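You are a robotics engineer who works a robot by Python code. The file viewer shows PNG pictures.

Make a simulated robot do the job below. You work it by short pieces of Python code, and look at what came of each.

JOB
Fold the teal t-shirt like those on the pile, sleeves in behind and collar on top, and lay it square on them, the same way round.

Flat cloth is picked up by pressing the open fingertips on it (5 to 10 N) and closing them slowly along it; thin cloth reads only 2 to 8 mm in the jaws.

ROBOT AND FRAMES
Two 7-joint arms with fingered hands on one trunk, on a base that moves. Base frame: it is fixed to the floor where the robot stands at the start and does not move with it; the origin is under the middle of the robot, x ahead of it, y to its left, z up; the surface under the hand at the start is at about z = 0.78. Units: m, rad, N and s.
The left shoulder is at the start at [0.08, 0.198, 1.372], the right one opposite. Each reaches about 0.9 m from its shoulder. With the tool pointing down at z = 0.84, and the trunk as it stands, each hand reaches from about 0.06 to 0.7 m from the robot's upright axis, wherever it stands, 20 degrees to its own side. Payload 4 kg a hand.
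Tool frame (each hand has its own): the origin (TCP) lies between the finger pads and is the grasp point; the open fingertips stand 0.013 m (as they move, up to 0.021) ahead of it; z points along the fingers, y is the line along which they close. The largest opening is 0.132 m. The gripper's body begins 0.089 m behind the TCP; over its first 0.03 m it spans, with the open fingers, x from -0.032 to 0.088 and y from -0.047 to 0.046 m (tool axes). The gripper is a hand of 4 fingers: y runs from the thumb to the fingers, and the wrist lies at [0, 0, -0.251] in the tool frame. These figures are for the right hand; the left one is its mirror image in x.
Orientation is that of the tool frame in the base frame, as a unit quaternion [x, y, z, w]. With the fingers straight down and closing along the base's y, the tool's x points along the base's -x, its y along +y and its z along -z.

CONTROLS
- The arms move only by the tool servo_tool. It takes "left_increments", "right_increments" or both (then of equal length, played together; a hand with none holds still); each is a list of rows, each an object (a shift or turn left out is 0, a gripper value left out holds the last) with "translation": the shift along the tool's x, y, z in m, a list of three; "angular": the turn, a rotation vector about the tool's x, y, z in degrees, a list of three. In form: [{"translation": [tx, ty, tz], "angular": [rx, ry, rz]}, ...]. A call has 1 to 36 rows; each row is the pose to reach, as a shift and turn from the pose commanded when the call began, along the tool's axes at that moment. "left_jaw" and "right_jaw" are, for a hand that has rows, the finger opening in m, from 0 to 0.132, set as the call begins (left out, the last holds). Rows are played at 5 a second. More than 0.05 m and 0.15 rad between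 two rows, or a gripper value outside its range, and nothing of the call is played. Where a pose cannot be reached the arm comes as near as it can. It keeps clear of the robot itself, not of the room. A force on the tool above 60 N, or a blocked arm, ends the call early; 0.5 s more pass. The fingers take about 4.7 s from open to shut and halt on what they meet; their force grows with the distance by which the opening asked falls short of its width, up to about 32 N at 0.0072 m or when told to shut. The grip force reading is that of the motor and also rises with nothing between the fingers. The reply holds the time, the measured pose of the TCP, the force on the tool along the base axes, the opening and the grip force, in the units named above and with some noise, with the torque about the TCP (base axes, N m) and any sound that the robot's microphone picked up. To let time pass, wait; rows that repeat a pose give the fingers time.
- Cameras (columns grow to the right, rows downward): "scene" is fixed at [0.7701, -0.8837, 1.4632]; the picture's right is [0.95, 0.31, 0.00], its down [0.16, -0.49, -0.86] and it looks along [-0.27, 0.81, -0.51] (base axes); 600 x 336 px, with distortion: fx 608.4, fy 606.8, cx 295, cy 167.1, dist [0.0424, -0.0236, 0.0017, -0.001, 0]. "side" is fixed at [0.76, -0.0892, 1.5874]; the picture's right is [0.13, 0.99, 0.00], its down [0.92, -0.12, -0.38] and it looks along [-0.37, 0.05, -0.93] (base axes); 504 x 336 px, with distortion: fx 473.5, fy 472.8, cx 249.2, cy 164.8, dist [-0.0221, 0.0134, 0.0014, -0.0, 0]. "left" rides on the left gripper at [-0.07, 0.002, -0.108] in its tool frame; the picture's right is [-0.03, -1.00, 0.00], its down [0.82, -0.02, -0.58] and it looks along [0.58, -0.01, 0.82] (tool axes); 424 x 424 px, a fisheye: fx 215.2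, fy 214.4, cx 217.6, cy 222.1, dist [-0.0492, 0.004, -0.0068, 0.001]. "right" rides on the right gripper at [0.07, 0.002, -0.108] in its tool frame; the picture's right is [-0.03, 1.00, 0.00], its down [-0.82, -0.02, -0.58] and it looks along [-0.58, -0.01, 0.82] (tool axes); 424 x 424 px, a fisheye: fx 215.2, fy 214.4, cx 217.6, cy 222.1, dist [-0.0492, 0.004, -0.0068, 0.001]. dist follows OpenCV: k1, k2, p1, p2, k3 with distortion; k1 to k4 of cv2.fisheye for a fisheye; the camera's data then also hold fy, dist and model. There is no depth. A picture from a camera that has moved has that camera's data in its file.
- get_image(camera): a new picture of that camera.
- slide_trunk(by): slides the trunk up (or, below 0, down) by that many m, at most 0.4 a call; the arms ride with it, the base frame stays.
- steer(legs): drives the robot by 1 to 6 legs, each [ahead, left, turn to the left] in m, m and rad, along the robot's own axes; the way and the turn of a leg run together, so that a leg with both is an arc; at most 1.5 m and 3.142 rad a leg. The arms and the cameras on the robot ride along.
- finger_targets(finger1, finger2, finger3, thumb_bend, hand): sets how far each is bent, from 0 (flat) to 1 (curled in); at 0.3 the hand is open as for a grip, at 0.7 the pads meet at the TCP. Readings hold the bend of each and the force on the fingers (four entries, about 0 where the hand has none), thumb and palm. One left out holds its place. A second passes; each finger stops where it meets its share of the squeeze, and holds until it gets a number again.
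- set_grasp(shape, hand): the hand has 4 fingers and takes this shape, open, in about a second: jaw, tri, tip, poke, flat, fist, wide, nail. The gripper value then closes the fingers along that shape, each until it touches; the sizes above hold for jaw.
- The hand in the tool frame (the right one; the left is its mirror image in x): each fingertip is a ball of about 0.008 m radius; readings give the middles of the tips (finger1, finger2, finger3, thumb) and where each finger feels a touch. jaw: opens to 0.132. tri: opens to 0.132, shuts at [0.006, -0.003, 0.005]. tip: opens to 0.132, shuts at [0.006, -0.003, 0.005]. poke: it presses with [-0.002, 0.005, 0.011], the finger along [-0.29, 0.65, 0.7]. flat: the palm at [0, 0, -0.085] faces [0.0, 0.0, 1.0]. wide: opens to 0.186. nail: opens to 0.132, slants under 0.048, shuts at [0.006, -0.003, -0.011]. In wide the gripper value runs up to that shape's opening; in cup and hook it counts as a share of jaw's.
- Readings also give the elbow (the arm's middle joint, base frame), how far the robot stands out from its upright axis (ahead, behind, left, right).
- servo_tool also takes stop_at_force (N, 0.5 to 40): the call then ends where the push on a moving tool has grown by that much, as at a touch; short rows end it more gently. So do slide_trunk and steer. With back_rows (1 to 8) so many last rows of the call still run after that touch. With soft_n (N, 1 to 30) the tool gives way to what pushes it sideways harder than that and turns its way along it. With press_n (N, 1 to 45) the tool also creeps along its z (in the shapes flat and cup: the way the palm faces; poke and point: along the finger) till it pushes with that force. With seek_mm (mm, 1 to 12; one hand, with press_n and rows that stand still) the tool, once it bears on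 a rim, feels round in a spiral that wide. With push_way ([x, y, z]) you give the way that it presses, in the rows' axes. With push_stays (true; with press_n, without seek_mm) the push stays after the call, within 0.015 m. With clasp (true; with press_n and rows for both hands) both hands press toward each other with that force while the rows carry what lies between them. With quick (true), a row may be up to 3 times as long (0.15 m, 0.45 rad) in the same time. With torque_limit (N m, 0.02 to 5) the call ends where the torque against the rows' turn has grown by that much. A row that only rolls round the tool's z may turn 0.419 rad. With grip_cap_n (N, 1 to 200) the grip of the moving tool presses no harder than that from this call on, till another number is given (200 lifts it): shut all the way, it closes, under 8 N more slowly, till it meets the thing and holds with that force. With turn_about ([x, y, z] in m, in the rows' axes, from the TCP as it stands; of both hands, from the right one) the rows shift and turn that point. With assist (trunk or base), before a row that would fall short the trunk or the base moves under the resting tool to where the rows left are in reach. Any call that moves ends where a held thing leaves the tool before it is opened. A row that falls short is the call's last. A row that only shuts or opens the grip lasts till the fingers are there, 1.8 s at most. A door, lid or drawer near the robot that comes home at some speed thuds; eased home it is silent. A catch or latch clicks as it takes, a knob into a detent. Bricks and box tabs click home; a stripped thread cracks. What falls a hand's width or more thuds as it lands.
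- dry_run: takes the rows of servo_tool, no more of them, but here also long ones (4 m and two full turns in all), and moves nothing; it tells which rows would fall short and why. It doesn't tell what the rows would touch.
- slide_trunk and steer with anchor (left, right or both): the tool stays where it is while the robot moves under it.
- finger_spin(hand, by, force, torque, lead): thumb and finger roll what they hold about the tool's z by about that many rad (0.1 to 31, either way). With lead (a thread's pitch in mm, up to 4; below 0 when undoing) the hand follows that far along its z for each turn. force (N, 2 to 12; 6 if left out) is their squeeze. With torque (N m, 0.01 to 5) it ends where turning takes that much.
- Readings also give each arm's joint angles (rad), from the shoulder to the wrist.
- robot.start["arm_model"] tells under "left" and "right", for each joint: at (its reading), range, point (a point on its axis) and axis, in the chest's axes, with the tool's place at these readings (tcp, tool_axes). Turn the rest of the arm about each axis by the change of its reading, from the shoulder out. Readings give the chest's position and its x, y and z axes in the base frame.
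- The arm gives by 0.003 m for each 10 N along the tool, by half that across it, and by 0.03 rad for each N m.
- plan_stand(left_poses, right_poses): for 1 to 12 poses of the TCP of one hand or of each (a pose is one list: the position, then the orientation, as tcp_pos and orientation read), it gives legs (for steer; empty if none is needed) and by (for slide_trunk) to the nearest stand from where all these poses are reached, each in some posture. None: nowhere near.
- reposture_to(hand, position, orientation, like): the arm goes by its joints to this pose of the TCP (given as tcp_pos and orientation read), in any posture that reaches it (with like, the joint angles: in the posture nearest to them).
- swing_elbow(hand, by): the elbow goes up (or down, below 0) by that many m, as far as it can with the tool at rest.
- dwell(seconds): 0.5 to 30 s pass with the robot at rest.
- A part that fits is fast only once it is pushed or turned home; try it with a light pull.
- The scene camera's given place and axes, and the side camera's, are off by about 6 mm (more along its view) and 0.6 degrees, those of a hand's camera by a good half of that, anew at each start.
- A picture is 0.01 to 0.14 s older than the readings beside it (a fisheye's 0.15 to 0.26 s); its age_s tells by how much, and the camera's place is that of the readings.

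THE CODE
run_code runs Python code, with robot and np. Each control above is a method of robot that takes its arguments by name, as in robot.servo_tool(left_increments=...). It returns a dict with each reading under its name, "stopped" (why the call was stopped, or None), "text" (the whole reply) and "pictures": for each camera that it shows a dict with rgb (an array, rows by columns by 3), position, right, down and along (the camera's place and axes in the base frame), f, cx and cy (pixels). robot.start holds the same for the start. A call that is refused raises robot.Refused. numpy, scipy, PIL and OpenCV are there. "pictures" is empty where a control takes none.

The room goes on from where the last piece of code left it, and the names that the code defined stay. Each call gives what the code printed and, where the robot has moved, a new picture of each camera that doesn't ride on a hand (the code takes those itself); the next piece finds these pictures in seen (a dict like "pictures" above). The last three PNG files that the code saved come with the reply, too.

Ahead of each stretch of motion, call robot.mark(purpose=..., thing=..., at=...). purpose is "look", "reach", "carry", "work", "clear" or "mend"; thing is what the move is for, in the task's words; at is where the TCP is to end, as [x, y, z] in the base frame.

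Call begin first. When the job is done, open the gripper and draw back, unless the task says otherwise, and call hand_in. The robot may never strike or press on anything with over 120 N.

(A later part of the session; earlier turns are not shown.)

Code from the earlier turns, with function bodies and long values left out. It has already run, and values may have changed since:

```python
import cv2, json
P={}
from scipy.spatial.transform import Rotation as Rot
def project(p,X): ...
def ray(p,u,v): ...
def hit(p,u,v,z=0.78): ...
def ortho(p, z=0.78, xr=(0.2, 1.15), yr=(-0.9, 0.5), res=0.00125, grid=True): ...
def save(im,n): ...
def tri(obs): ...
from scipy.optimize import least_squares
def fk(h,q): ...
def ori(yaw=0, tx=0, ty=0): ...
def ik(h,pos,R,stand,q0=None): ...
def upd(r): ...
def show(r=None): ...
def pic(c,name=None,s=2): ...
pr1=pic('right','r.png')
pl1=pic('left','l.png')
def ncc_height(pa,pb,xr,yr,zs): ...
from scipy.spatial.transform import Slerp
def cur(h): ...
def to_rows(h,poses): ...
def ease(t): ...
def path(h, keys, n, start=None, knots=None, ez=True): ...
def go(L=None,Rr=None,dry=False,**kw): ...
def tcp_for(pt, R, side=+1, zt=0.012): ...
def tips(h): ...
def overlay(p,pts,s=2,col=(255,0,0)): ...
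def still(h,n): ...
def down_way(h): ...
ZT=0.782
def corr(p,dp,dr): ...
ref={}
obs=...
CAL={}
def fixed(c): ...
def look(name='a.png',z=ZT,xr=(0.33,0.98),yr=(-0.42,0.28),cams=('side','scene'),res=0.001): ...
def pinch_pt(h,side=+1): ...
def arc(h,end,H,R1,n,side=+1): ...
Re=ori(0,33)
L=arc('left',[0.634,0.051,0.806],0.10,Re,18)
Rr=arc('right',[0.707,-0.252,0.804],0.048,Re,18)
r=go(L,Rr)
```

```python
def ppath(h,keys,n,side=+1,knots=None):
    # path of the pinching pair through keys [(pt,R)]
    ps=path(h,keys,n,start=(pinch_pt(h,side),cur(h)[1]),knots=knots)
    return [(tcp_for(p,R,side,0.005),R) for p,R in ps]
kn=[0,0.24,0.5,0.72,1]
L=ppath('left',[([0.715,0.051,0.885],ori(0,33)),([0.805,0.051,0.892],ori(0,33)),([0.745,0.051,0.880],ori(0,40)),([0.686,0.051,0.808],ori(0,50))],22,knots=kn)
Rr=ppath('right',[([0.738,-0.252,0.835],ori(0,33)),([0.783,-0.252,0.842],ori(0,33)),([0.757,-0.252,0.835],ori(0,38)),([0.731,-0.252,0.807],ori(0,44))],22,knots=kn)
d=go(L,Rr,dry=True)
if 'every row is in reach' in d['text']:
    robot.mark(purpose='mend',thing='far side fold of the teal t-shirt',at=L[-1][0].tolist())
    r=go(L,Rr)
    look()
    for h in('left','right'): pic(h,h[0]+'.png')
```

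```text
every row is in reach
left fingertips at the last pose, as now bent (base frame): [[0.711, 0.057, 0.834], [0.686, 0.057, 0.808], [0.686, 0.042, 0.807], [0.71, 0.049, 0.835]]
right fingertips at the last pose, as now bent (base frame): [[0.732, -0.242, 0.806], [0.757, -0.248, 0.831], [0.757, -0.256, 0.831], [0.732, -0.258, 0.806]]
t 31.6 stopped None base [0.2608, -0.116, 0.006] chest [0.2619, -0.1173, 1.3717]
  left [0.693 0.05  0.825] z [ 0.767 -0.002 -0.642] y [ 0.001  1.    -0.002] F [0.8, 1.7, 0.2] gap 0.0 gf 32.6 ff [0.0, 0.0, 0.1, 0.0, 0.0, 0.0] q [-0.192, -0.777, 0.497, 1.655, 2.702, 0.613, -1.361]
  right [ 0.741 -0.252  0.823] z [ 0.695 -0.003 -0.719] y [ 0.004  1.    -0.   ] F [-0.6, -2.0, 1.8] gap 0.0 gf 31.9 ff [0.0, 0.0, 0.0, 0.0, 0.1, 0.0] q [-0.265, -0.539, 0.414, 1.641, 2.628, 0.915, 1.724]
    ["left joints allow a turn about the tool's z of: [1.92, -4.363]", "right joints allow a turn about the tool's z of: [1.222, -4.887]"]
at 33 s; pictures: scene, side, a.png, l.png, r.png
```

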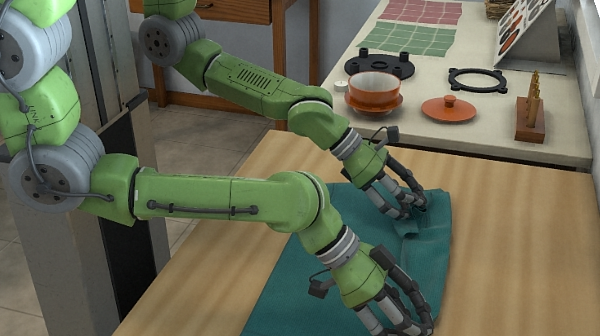

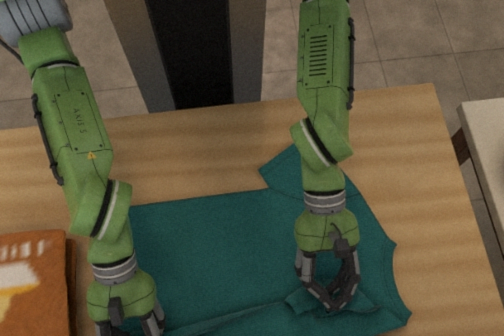

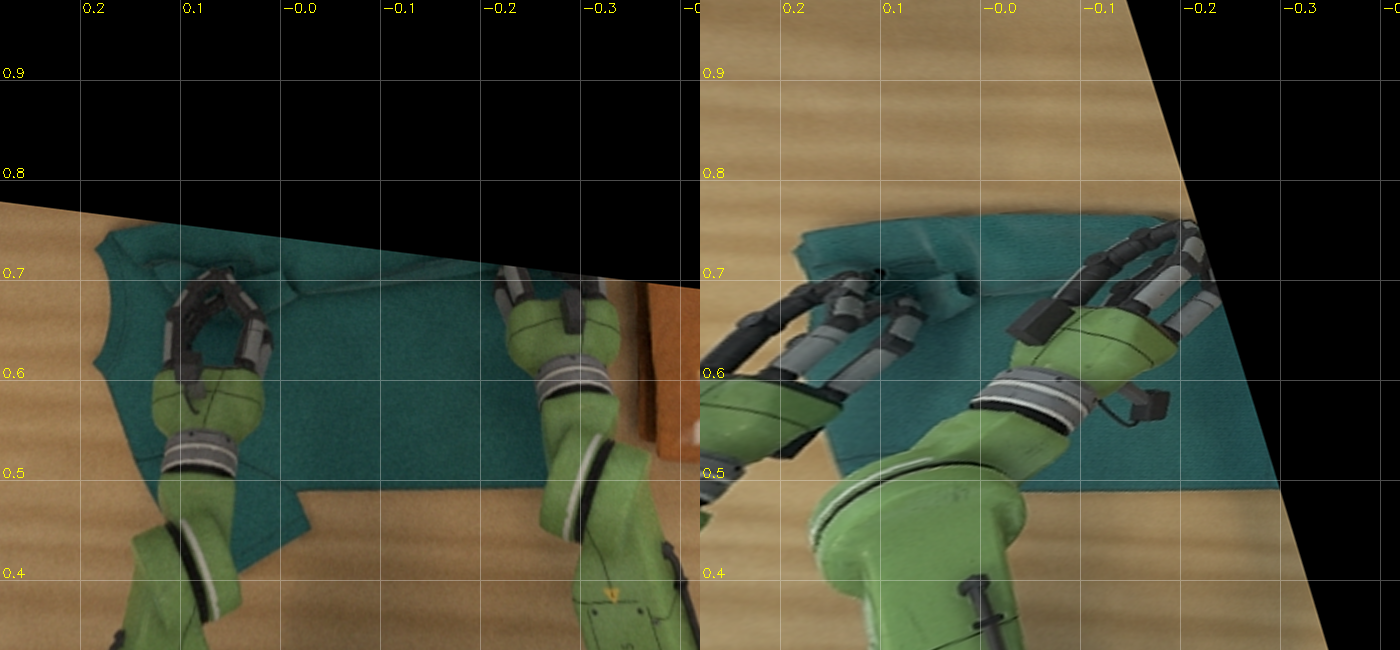

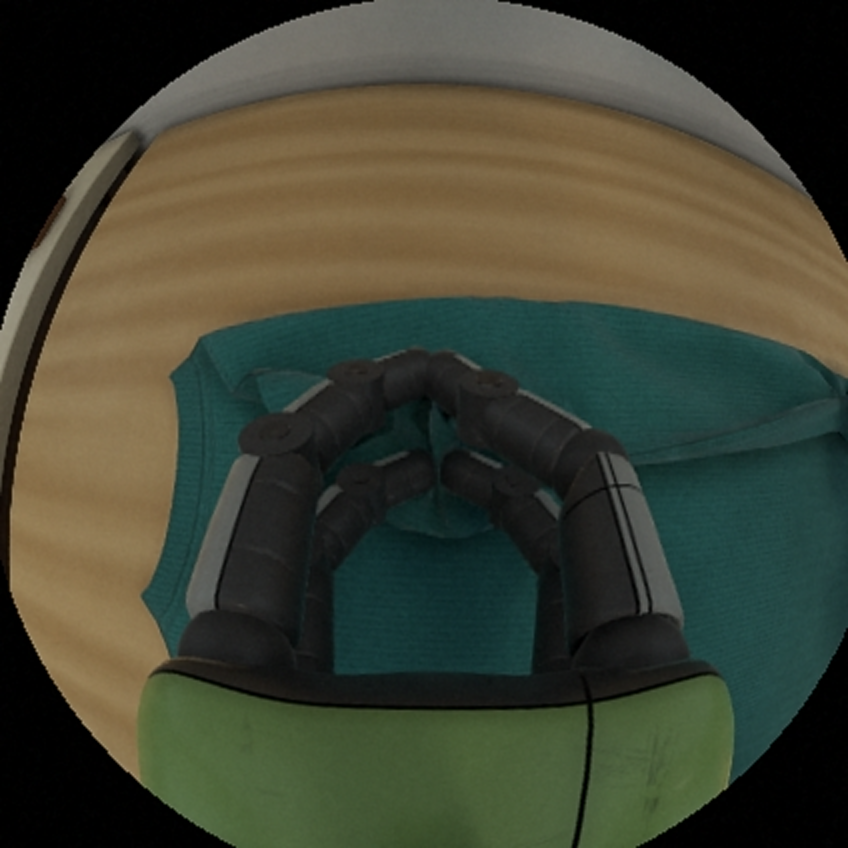

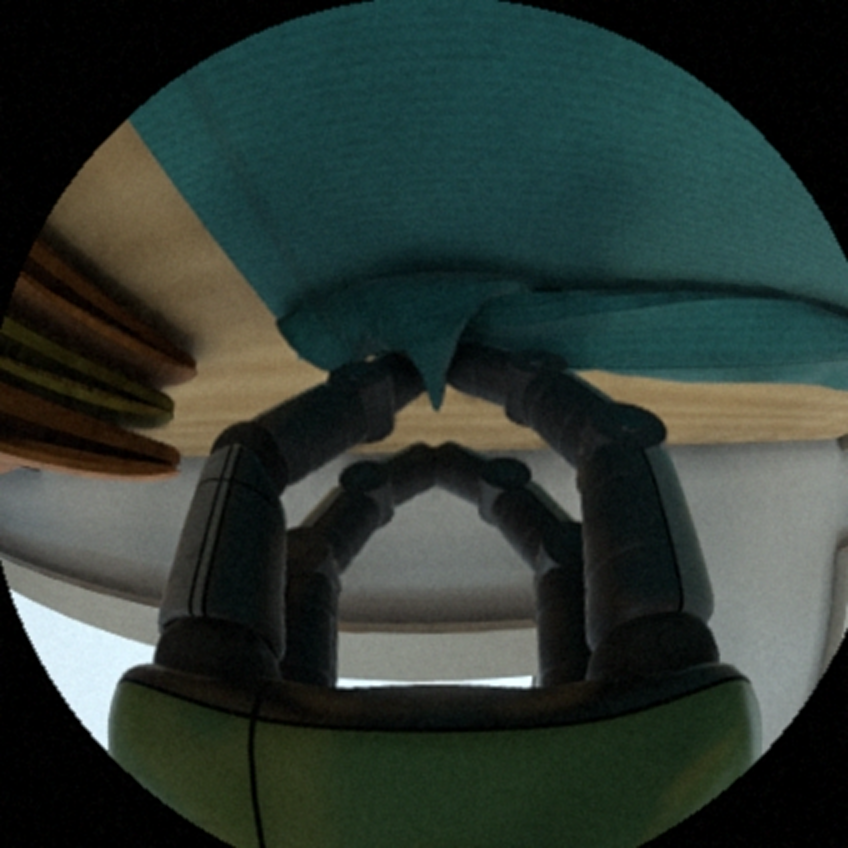

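```python
def seq(h,first,keys,n,**kw):
    return first+path(h,keys,n,start=first[-1],**kw)
pl,Ql=cur('left'); pr,Qr=cur('right')
fl=[(pl+np.array([-0.012,0,0.002])*(i+1)/6,Ql) for i in range(6)]
fr=[(pr+np.array([-0.012,-0.008,0.002])*(i+1)/6,Qr) for i in range(6)]
L=seq('left',fl,[(pl+[-0.05,0,0.04],ori(0,42)),([0.56,0.055,0.93],ori(0,10))],13)
Rr=seq('right',fr,[(pr+[-0.05,-0.012,0.04],ori(0,38)),([0.60,-0.262,0.93],ori(0,10))],13)
robot.mark(purpose='clear',thing='far flap of the teal t-shirt',at=L[-1][0].tolist())
r=go(L,Rr,left_jaw=0.046,right_jaw=0.05)
look()
for h in('left','right'): pic(h,h[0]+'.png')
```

```text
t 38.3 stopped None base [0.2608, -0.116, 0.006] chest [0.2618, -0.1174, 1.3754]
  left [0.561 0.055 0.93 ] z [ 0.173  0.    -0.985] y [-0.002  1.    -0.   ] F [-0.7, 0.6, 0.0] gap 0.0465 gf 0.1 ff [0.0, 0.1, 0.0, 0.1, 0.1, 0.0] q [-0.15, -0.88, 0.74, 2.094, 2.32, 2.229, -2.229]
  right [ 0.6   -0.261  0.929] z [ 0.179 -0.001 -0.984] y [-0.006  1.    -0.003] F [1.1, 0.1, -0.2] gap 0.0497 gf 0.0 ff [0.1, 0.0, 0.0, 0.0, 0.1, 0.0] q [-0.239, -0.874, 0.955, 1.848, 2.328, 2.185, 1.03]
    ["left joints allow a turn about the tool's z of: [0.873, -5.411]", "right joints allow a turn about the tool's z of: [2.094, -4.014]"]
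at 38 s; pictures: scene, side, a.png, l.png, r.png
```

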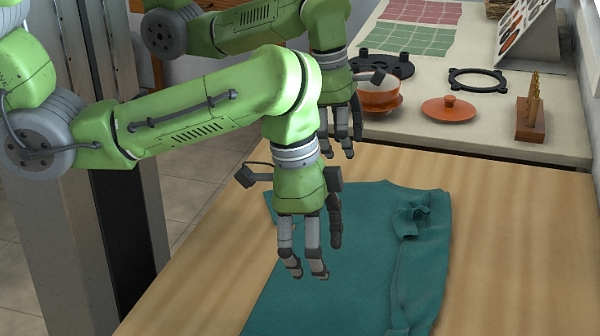

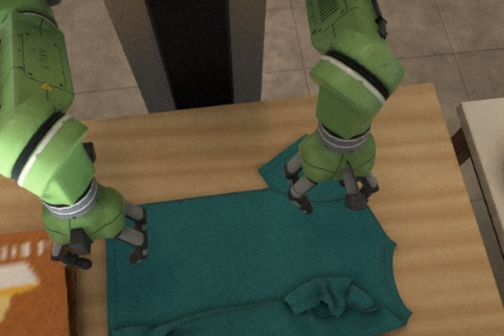

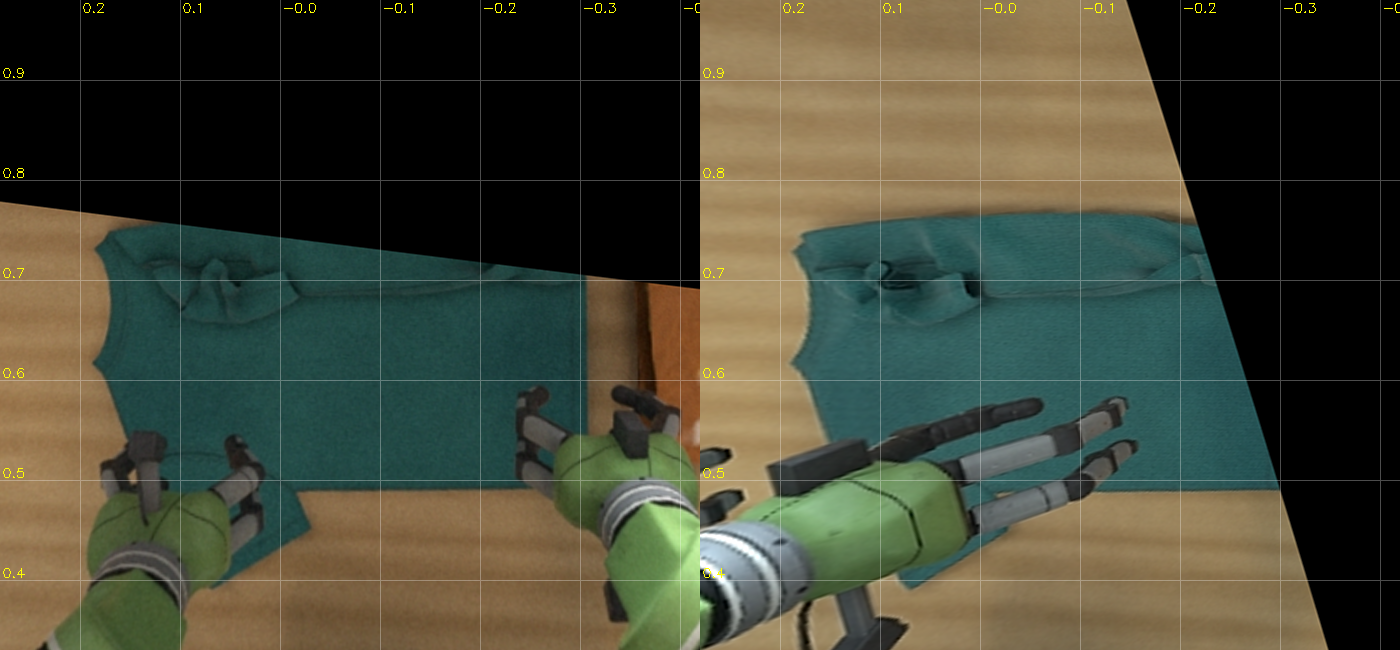

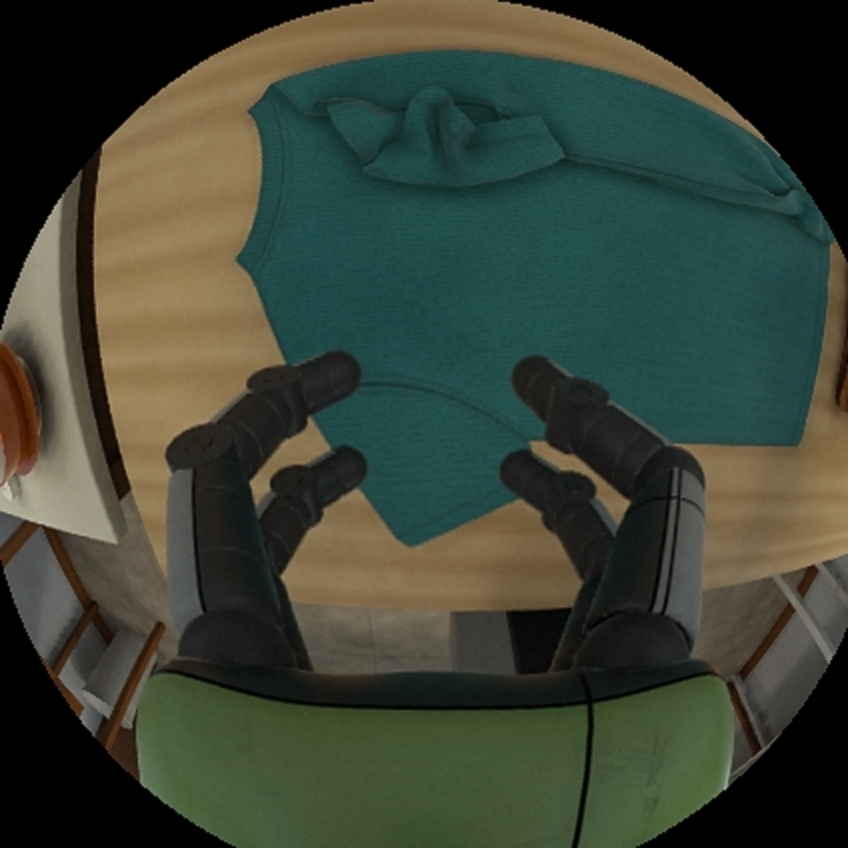

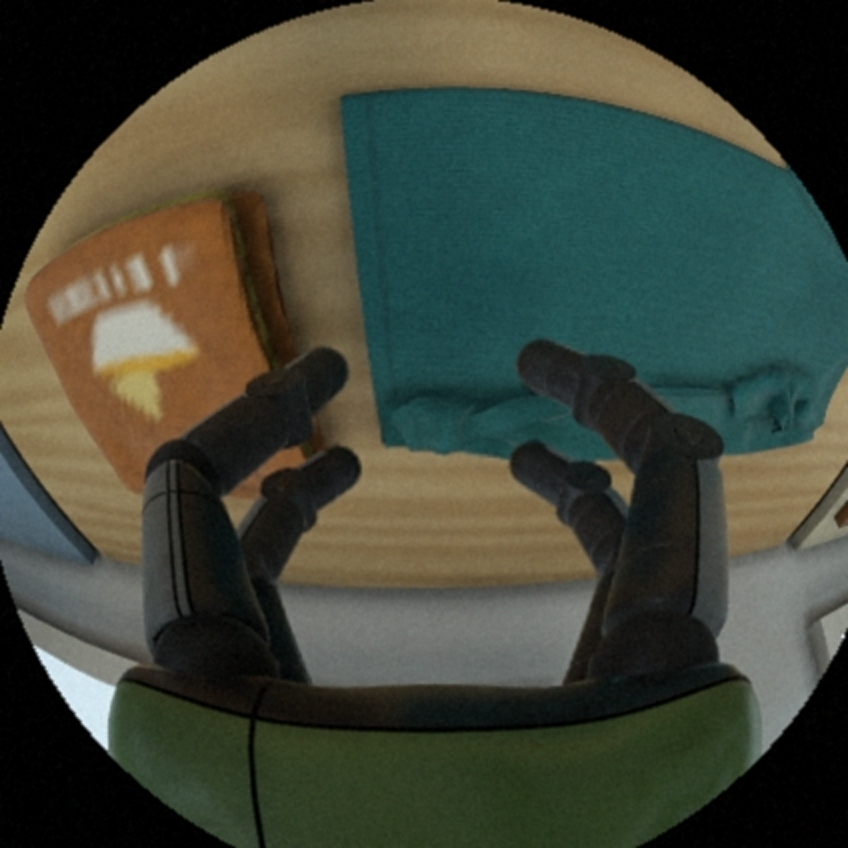

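```python
def avgpic(c,n=4):
    ps=[fixed(c) if c in CAL else pic(c) for _ in range(n)]
    p=dict(ps[-1]); p['rgb']=np.mean([q['rgb'] for q in ps],0).round().astype(np.uint8); return p
def enh(im,g=2.2): return np.clip((im.astype(float)-15)*g,0,255).astype(np.uint8)
def crop(p,u0,u1,v0,v1,s): return enh(cv2.resize(p['rgb'][v0:v1,u0:u1],None,fx=s,fy=s,interpolation=cv2.INTER_CUBIC))
A={c:avgpic(c) for c in('left','right','side','scene')}
save(np.vstack([crop(A['left'],110,330,15,115,5),crop(A['side'],220,440,255,336,5)]),'a.png')
save(crop(A['scene'],360,480,170,336,6),'b.png')
save(crop(A['right'],170,424,165,245,5),'c.png')
```

```text
at 38 s; pictures: a.png, b.png, c.png
```

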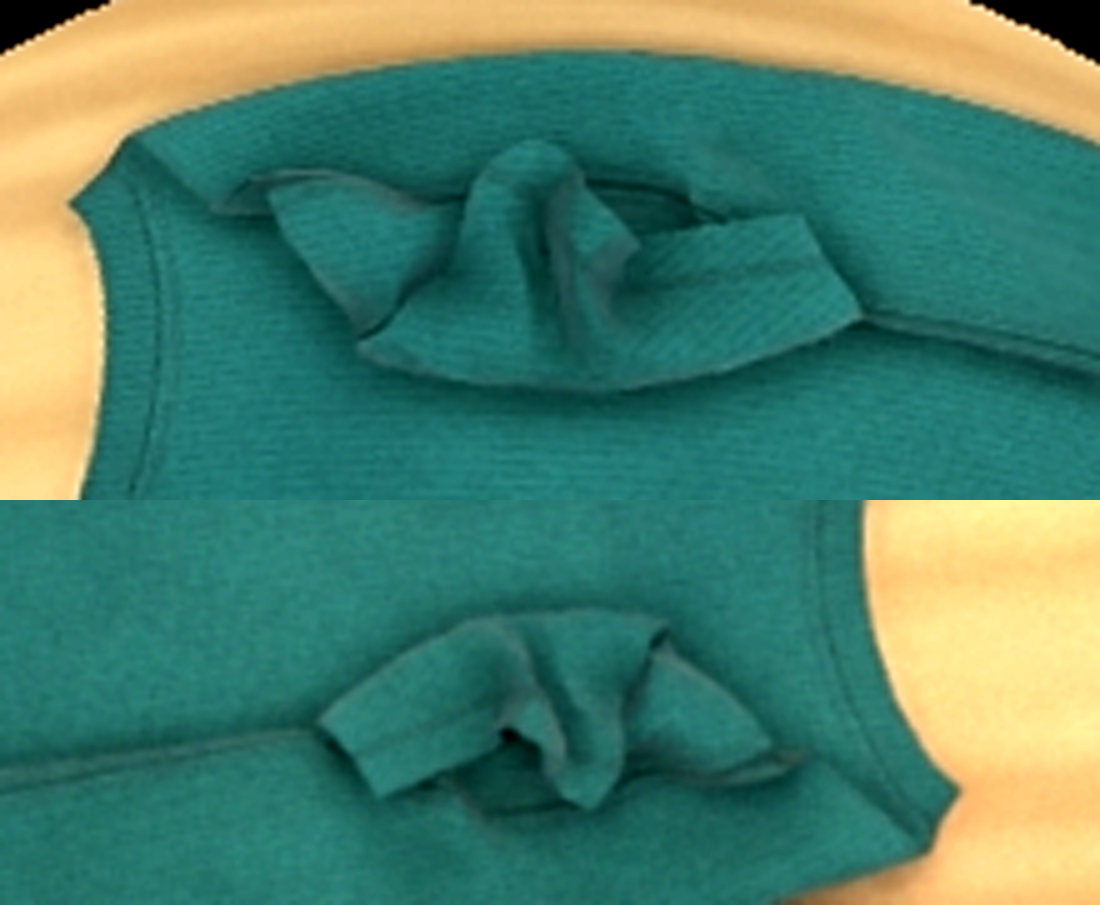

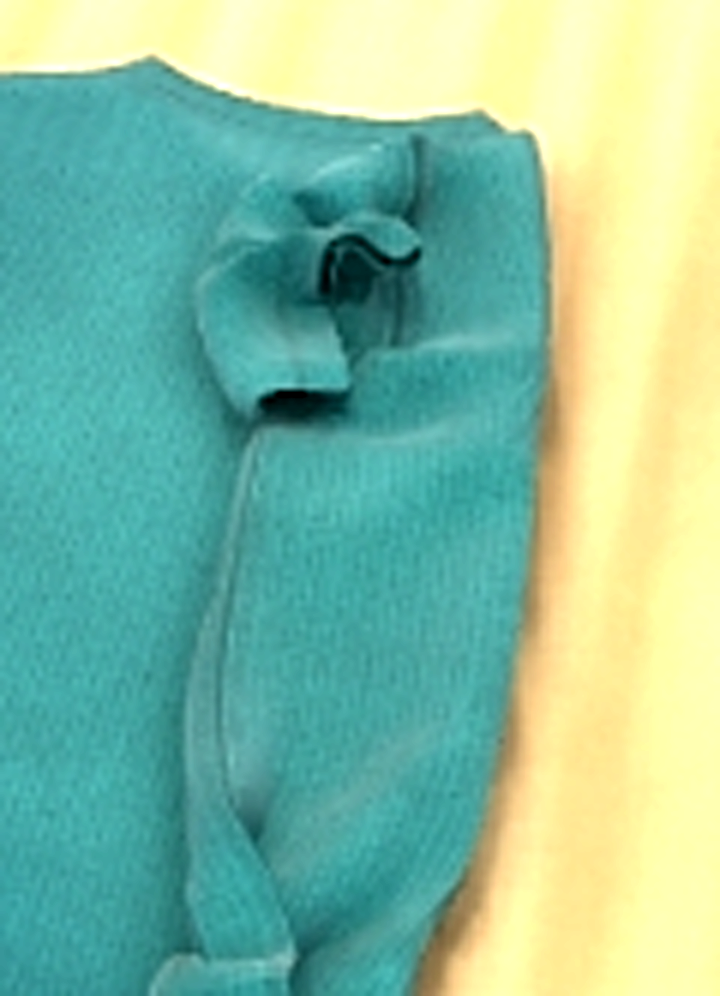

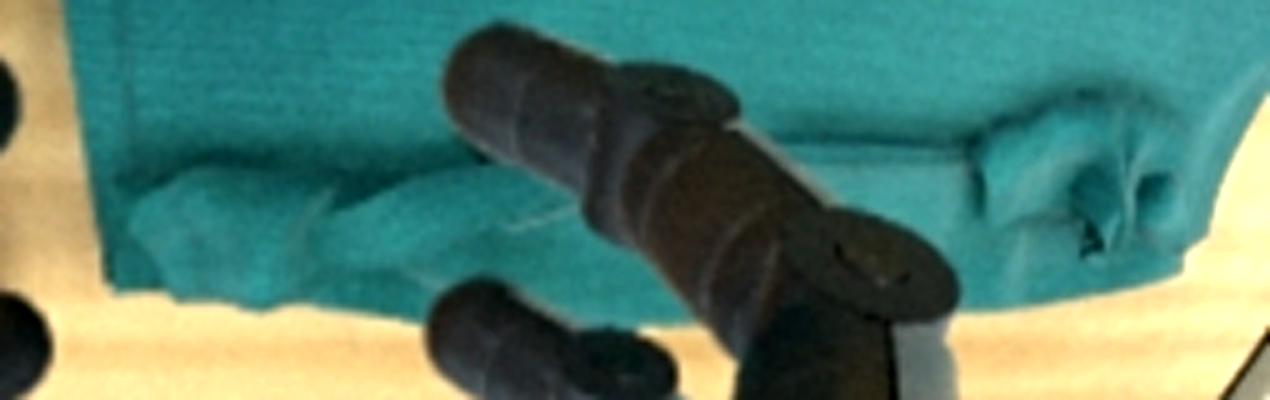

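```python
def cp(c,u0,v0,s,x,y): return (A[c],u0+(x+.5)/s-.5,v0+(y+.5)/s-.5)
print('tip',tri([cp('left',110,15,5,535,140),cp('side',220,255,5,588,308),cp('scene',360,170,6,418,250)]))
print('cuff corner',tri([cp('left',110,15,5,803,215),cp('side',220,255,5,382,297),cp('scene',360,170,6,350,390)]))
print('crest',tri([cp('left',110,15,5,590,200),cp('side',220,255,5,530,225),cp('scene',360,170,6,340,235)]))
print('uturn low end',tri([cp('left',110,15,5,862,318),cp('side',220,255,5,318,222),cp('scene',360,170,6,248,415)]))
print('upper end',tri([cp('left',110,15,5,360,345),cp('side',220,255,5,668,128),cp('scene',360,170,6,262,178)]))
print('shoulder wrinkle',tri([cp('left',110,15,5,255,180),cp('side',220,255,5,795,255),cp('scene',360,170,6,410,135)]))
kw=dict(xr=(0.62,0.82),yr=(-0.34,-0.1),res=0.0005)
save(np.vstack([np.hstack([enh(ortho(A[c],z,**kw),1.8) for c in('left','right','side')]) for z in(0.79,0.802)]),'a.png')
save(np.hstack([crop(A['left'],360,424,60,140,8),crop(A['right'],180,260,180,260,8),crop(A['side'],100,180,256,336,8)]),'b.png')
```

```text
tip (array([0.722, 0.06 , 0.809]), [array([ 0.2, -0.3]), array([ 0.1, -0.8]), array([0.5, 0.2])])
cuff corner (array([ 0.71 , -0.004,  0.799]), [array([-0.2, -0.5]), array([-0.2, -0.5]), array([0.1, 0.1])])
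crest (array([0.698, 0.046, 0.82 ]), [array([1.8, 1.1]), array([1.3, 0.8]), array([-0. , -0.2])])
uturn low end (array([ 0.684, -0.02 ,  0.796]), [array([ 0.1, -0.3]), array([ 0.1, -0.8]), array([0.5, 0.3])])
upper end (array([0.669, 0.098, 0.799]), [array([ 0.2, -0.9]), array([ 0.2, -1.1]), array([0.3, 0.3])])
shoulder wrinkle (array([0.713, 0.126, 0.808]), [array([-1.2,  0.7]), array([-1.5, -1.1]), array([ 1.6, -0.1])])
at 38 s; pictures: a.png, b.png
```

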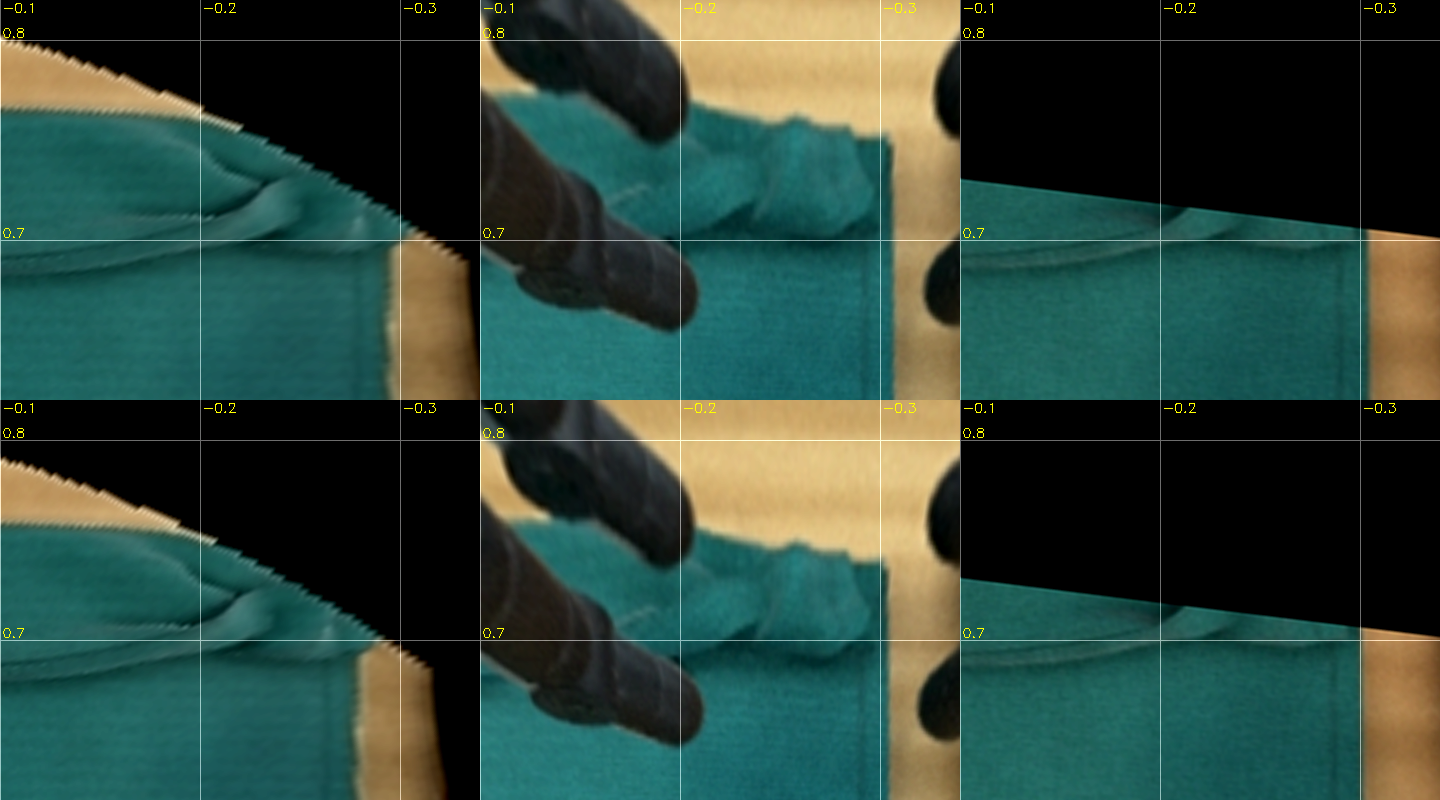

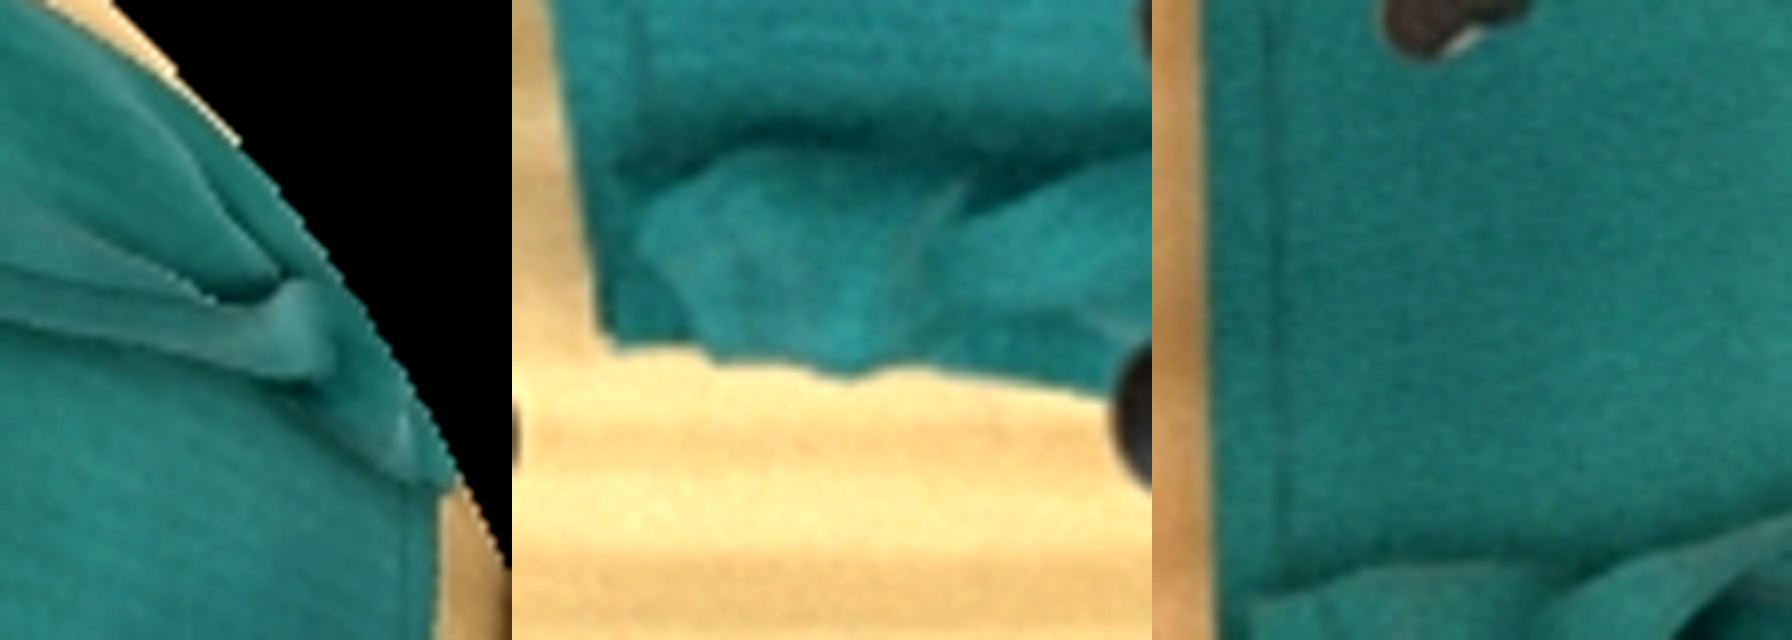

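```python
Rs=ori(0,10)
def pp(pt,R,side=+1): return (tcp_for(pt,R,side,0.005),R)
L1=path('left',[pp([0.70,0.045,0.875],Rs),pp([0.745,0.045,0.835],Rs),pp([0.744,0.045,0.804],Rs)],11)
R1=path('right',[pp([0.73,-0.262,0.865],Rs),pp([0.772,-0.262,0.83],Rs),pp([0.771,-0.262,0.804],Rs)],11)
L2=path('left',[pp([0.70,0.045,0.801],Rs),pp([0.65,0.045,0.798],Rs),pp([0.585,0.045,0.798],Rs),pp([0.54,0.05,0.85],Rs)],15,start=L1[-1])
R2=path('right',[pp([0.735,-0.266,0.802],Rs),pp([0.70,-0.272,0.799],Rs),pp([0.655,-0.277,0.798],Rs),pp([0.61,-0.277,0.85],Rs)],15,start=R1[-1])
d=go(L1+L2,R1+R2,dry=True)
if 'every row is in reach' in d['text']:
    robot.mark(purpose='mend',thing='smooth the curled sleeve and hem corner of the teal t-shirt',at=L2[-1][0].tolist())
    r=go(L1+L2,R1+R2,left_jaw=0.034,right_jaw=0.034)
    look()
    for h in('left','right'): pic(h,h[0]+'.png')
```

```text
every row is in reach
left fingertips at the last pose, as now bent (base frame): [[0.575, 0.081, 0.856], [0.54, 0.081, 0.85], [0.54, 0.019, 0.85], [0.575, 0.019, 0.856]]
right fingertips at the last pose, as now bent (base frame): [[0.61, -0.244, 0.85], [0.645, -0.245, 0.856], [0.645, -0.311, 0.856], [0.61, -0.31, 0.85]]
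t 43.9 stopped None base [0.2609, -0.116, 0.006] chest [0.2616, -0.1173, 1.3753]
  left [0.556 0.049 0.858] z [ 0.173  0.    -0.985] y [-0.002  1.    -0.   ] F [0.2, 0.7, -0.6] gap 0.0333 gf 0.0 ff [0.0, 0.0, 0.0, 0.1, 0.0, 0.1] q [-0.187, -0.838, 0.586, 1.986, 2.499, 1.901, -2.002]
  right [ 0.626 -0.278  0.858] z [ 0.171 -0.002 -0.985] y [ 0.     1.    -0.002] F [-1.8, 0.5, -1.0] gap 0.0339 gf 0.0 ff [0.1, 0.0, 0.0, 0.0, 0.1, 0.0] q [-0.147, -0.705, 0.764, 1.707, 2.48, 1.946, 1.089]
    ["left joints allow a turn about the tool's z of: [1.047, -5.061]", "right joints allow a turn about the tool's z of: [1.92, -4.189]"]
at 44 s; pictures: scene, side, a.png, l.png, r.png
```

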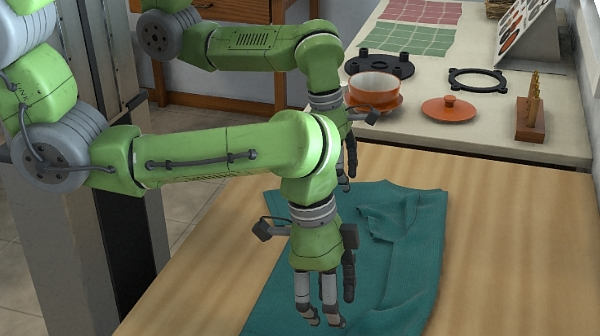

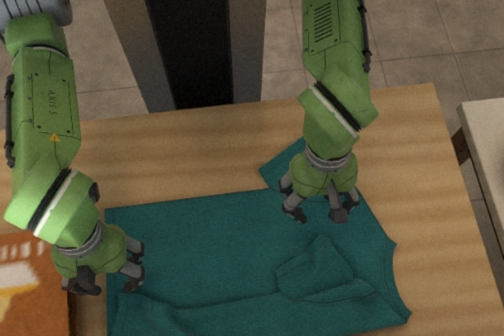

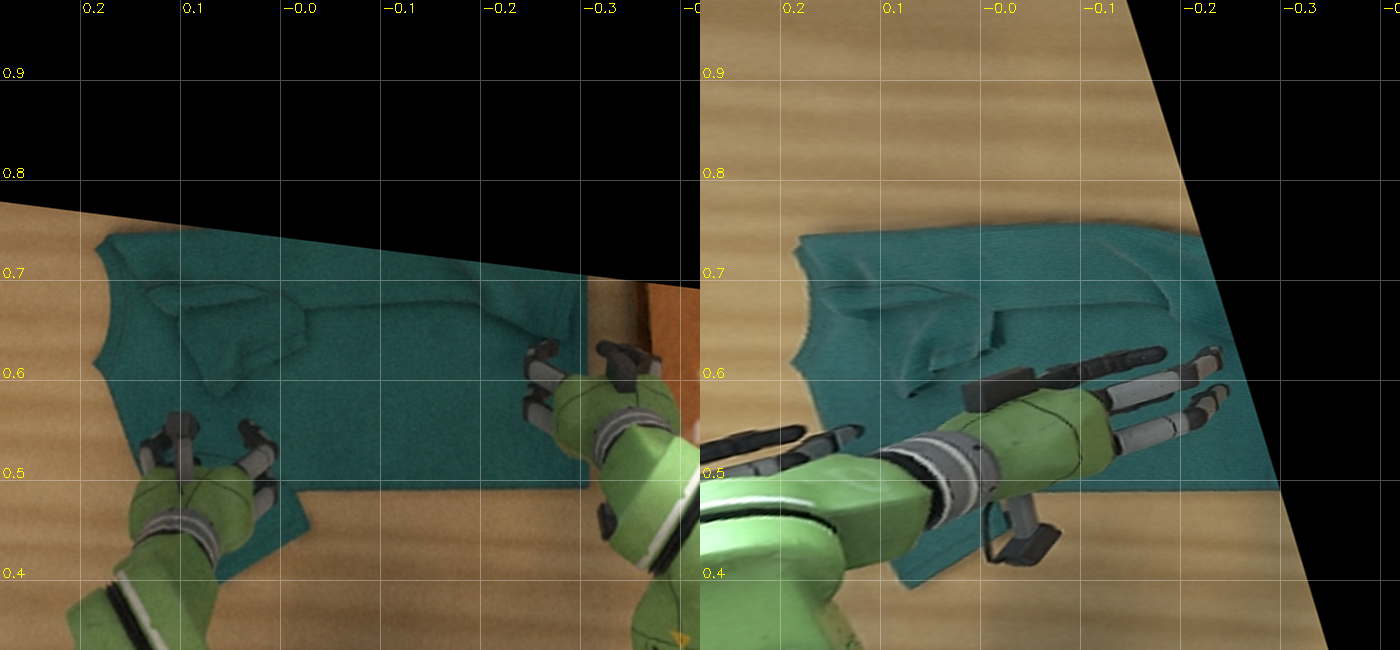

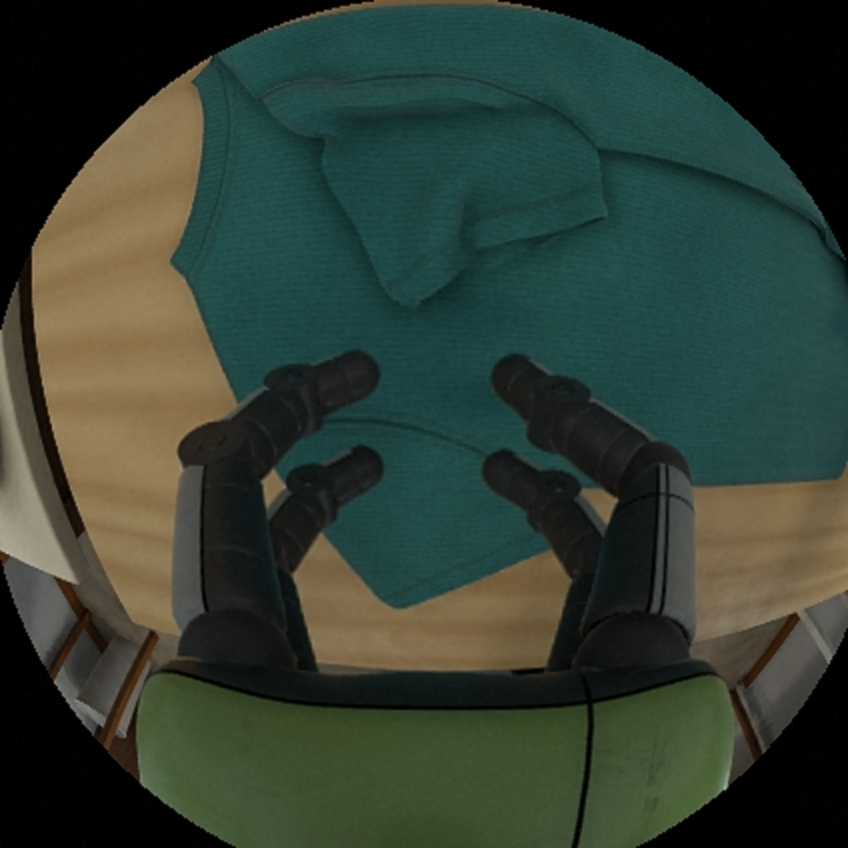

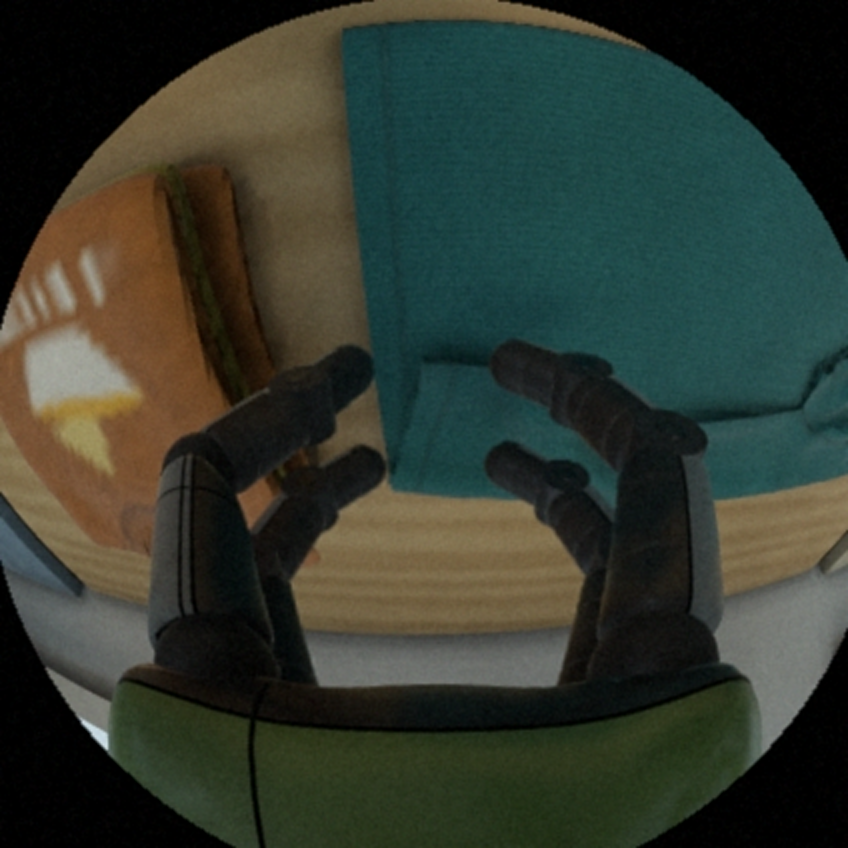

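```python
show()
A={c:avgpic(c,2) for c in('left','right','side','scene')}
kw=dict(xr=(0.35,0.82),yr=(-0.36,0.24),res=0.001)
save(np.vstack([np.hstack([enh(ortho(A[c],0.783,**kw),1.6) for c in cs]) for cs in(('left','right'),('side','scene'))]),'a.png')
print('near sleeve tip',hit(A['left'],398/2,608/2,ZT),'hem corner',hit(A['right'],343/2,29/2,ZT),'far hem fold',hit(A['right'],391/2,488/2,0.785))
RL=ori(90); RR=ori(-90)
go([(np.array([0.44,0.062,0.83]),RL),(np.array([0.44,0.062,0.795]),RL),(np.array([0.57,0.062,0.89]),ori(90,-15)),(np.array([0.68,0.062,0.805]),ori(90,-32))],
   [(np.array([0.522,-0.277,0.83]),RR),(np.array([0.522,-0.277,0.795]),RR),(np.array([0.57,-0.277,0.83]),ori(-90,-15)),(np.array([0.61,-0.277,0.805]),ori(-90,-32))],dry=True)
```

```text
t 43.9 stopped None base [0.2609, -0.116, 0.006] chest [0.2616, -0.1173, 1.3753]
  left [0.556 0.049 0.858] z [ 0.173  0.    -0.985] y [-0.002  1.    -0.   ] F [0.2, 0.7, -0.6] gap 0.0333 gf 0.0 ff [0.0, 0.0, 0.0, 0.1, 0.0, 0.1] q [-0.187, -0.838, 0.586, 1.986, 2.499, 1.901, -2.002]
  right [ 0.626 -0.278  0.858] z [ 0.171 -0.002 -0.985] y [ 0.     1.    -0.002] F [-1.8, 0.5, -1.0] gap 0.0339 gf 0.0 ff [0.1, 0.0, 0.0, 0.0, 0.1, 0.0] q [-0.147, -0.705, 0.764, 1.707, 2.48, 1.946, 1.089]
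near sleeve tip [0.393 0.069 0.782] hem corner [ 0.494 -0.308  0.782] far hem fold [ 0.746 -0.308  0.785]
every row is in reach
left fingertips at the last pose, as now bent (base frame): [[0.656, 0.08, 0.814], [0.656, 0.044, 0.814], [0.699, 0.044, 0.788], [0.699, 0.08, 0.788]]
right fingertips at the last pose, as now bent (base frame): [[0.629, -0.259, 0.788], [0.628, -0.295, 0.788], [0.587, -0.295, 0.814], [0.587, -0.259, 0.815]]
at 44 s; pictures: scene, side, a.png
```

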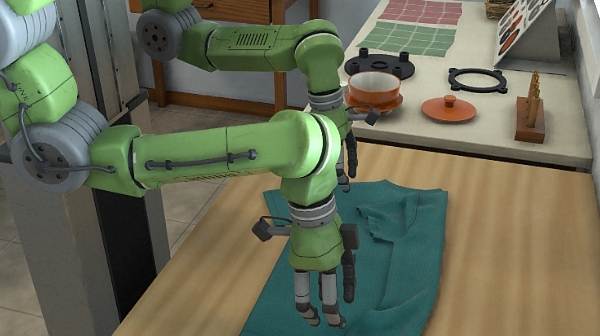

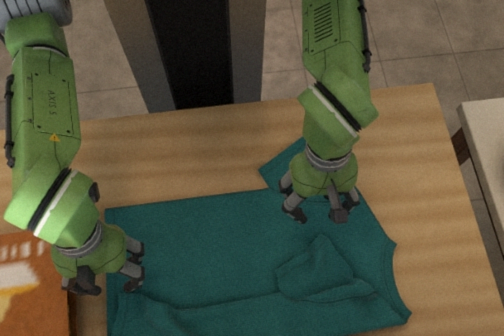

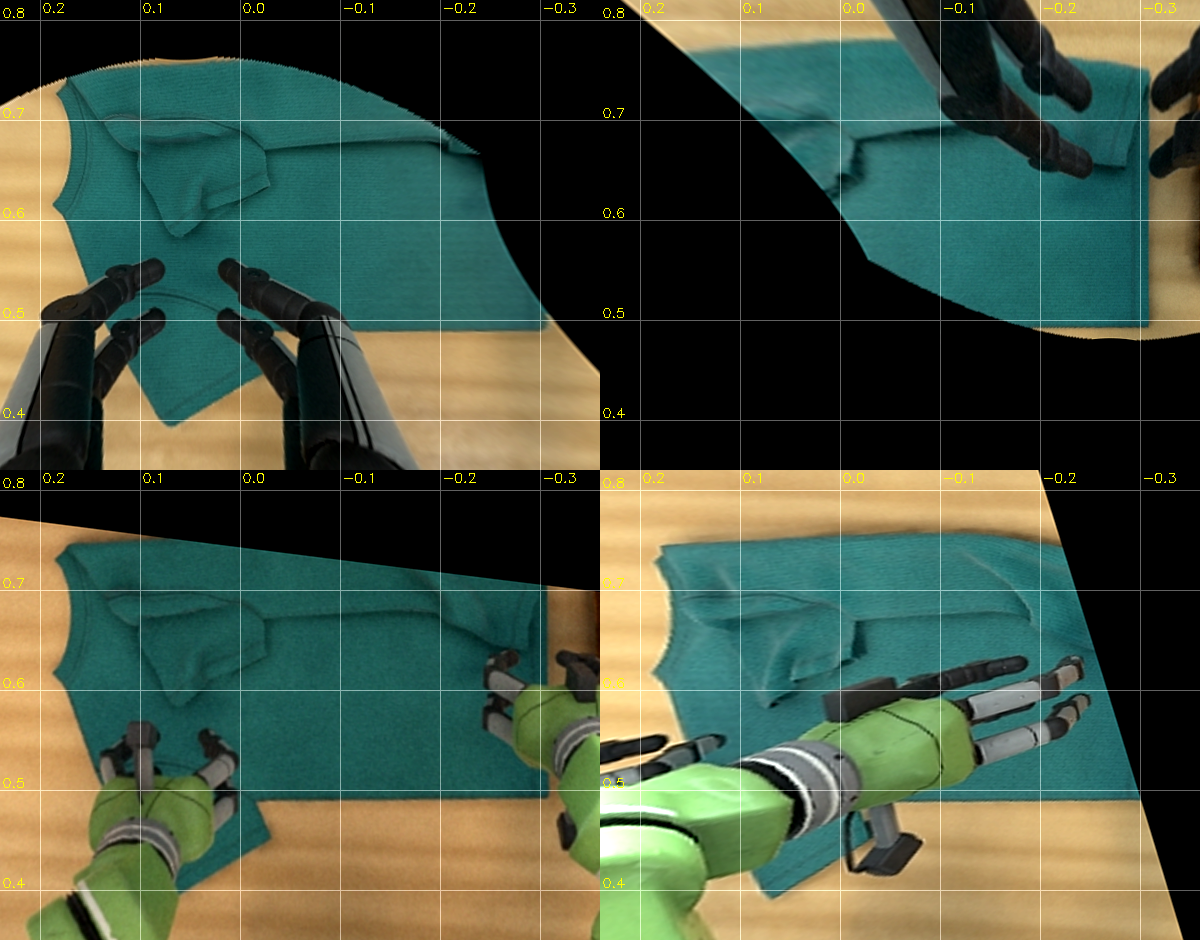

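```python
tl=np.array([0.437,0.063,0.7975]); tr=np.array([0.523,-0.279,0.7975])
L=path('left',[(tl+[0.035,-0.004,0.055],ori(62,3)),(tl+[0,0,0.022],RL),(tl,RL)],18,knots=[0,0.52,0.84,1])
Rr=path('right',[(tr+[0.03,0,0.055],ori(-62,3)),(tr+[0,0,0.022],RR),(tr,RR)],18,knots=[0,0.52,0.84,1])
def maxstep(h,ps):
    ps=[cur(h)]+ps
    return max(np.linalg.norm(a[0]-b[0]) for a,b in zip(ps,ps[1:])),max((a[1].inv()*b[1]).magnitude() for a,b in zip(ps,ps[1:]))
for n in range(18,30):
    L=path('left',[(tl+[0.035,-0.004,0.055],ori(62,3)),(tl+[0,0,0.022],RL),(tl,RL)],n,knots=[0,0.58,0.88,1])
    Rr=path('right',[(tr+[0.03,0,0.055],ori(-62,3)),(tr+[0,0,0.022],RR),(tr,RR)],n,knots=[0,0.58,0.88,1])
    if max(maxstep('left',L)[1],maxstep('right',Rr)[1])<0.147: break
print(n)
d=go(L,Rr,dry=True)
if 'every row is in reach' in d['text']:
    robot.mark(purpose='reach',thing='near sleeve and near hem corner of the teal t-shirt',at=tl.tolist())
    r=go(L,Rr)
    r=go(still('left',7),still('right',7),press_n=8)
    print(tips('left'),tips('right'))
    for h in('left','right'): pic(h,h[0]+'.png')
```

```text
18
every row is in reach
left fingertips at the last pose, as now bent (base frame): [[0.412, 0.081, 0.792], [0.412, 0.045, 0.792], [0.462, 0.045, 0.792], [0.462, 0.081, 0.792]]
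right fingertips at the last pose, as now bent (base frame): [[0.548, -0.261, 0.793], [0.547, -0.297, 0.793], [0.499, -0.296, 0.793], [0.498, -0.26, 0.793]]
t 48.0 stopped None base [0.2608, -0.116, 0.006] chest [0.261, -0.1173, 1.3682]
  left [0.438 0.063 0.797] z [-0.003  0.    -1.   ] y [-1.     0.001  0.003] F [-0.4, 0.3, 0.5] gap 0.0333 gf 0.2 ff [0.0, 0.0, 0.1, 0.0, 0.0, 0.0] q [-0.185, -0.887, 0.244, 2.143, 2.573, 1.815, -0.393]
  right [ 0.522 -0.279  0.798] z [ 0.001  0.001 -1.   ] y [ 1.    -0.003  0.001] F [1.0, -1.5, 1.4] gap 0.0339 gf 0.0 ff [0.0, 0.0, 0.1, 0.0, 0.0, 0.0] q [-0.188, -0.803, 0.583, 1.81, 2.513, 1.936, 2.712]
    ["left joints allow a turn about the tool's z of: [2.618, -3.316]", "right joints allow a turn about the tool's z of: [0.349, -5.76]"]
t 49.7 stopped None base [0.2608, -0.116, 0.006] chest [0.26, -0.1173, 1.3682]
  left [0.437 0.063 0.795] z [ 0.001 -0.004 -1.   ] y [-1.    -0.    -0.001] F [-0.2, 2.3, 8.1] gap 0.0347 gf 0.1 ff [0.0, 0.1, 0.0, 0.0, 0.1, 0.1] q [-0.18, -0.885, 0.239, 2.14, 2.581, 1.803, -0.391]
  right [ 0.522 -0.278  0.796] z [ 0.006 -0.    -1.   ] y [ 1.    -0.003  0.006] F [-0.8, -2.7, 8.5] gap 0.0329 gf 0.0 ff [0.0, 0.0, 0.0, 0.0, 0.0, 0.0] q [-0.192, -0.799, 0.574, 1.806, 2.52, 1.92, 2.723]
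    ["left joints allow a turn about the tool's z of: [2.618, -3.316]", "right joints allow a turn about the tool's z of: [0.175, -5.76]"]
[[0.412 0.082 0.791]
 [0.412 0.045 0.791]
 [0.462 0.044 0.791]
 [0.462 0.082 0.79 ]] [[ 0.548 -0.26   0.791]
 [ 0.546 -0.297  0.791]
 [ 0.499 -0.297  0.791]
 [ 0.498 -0.259  0.79 ]]
at 50 s; pictures: scene, side, l.png, r.png
```

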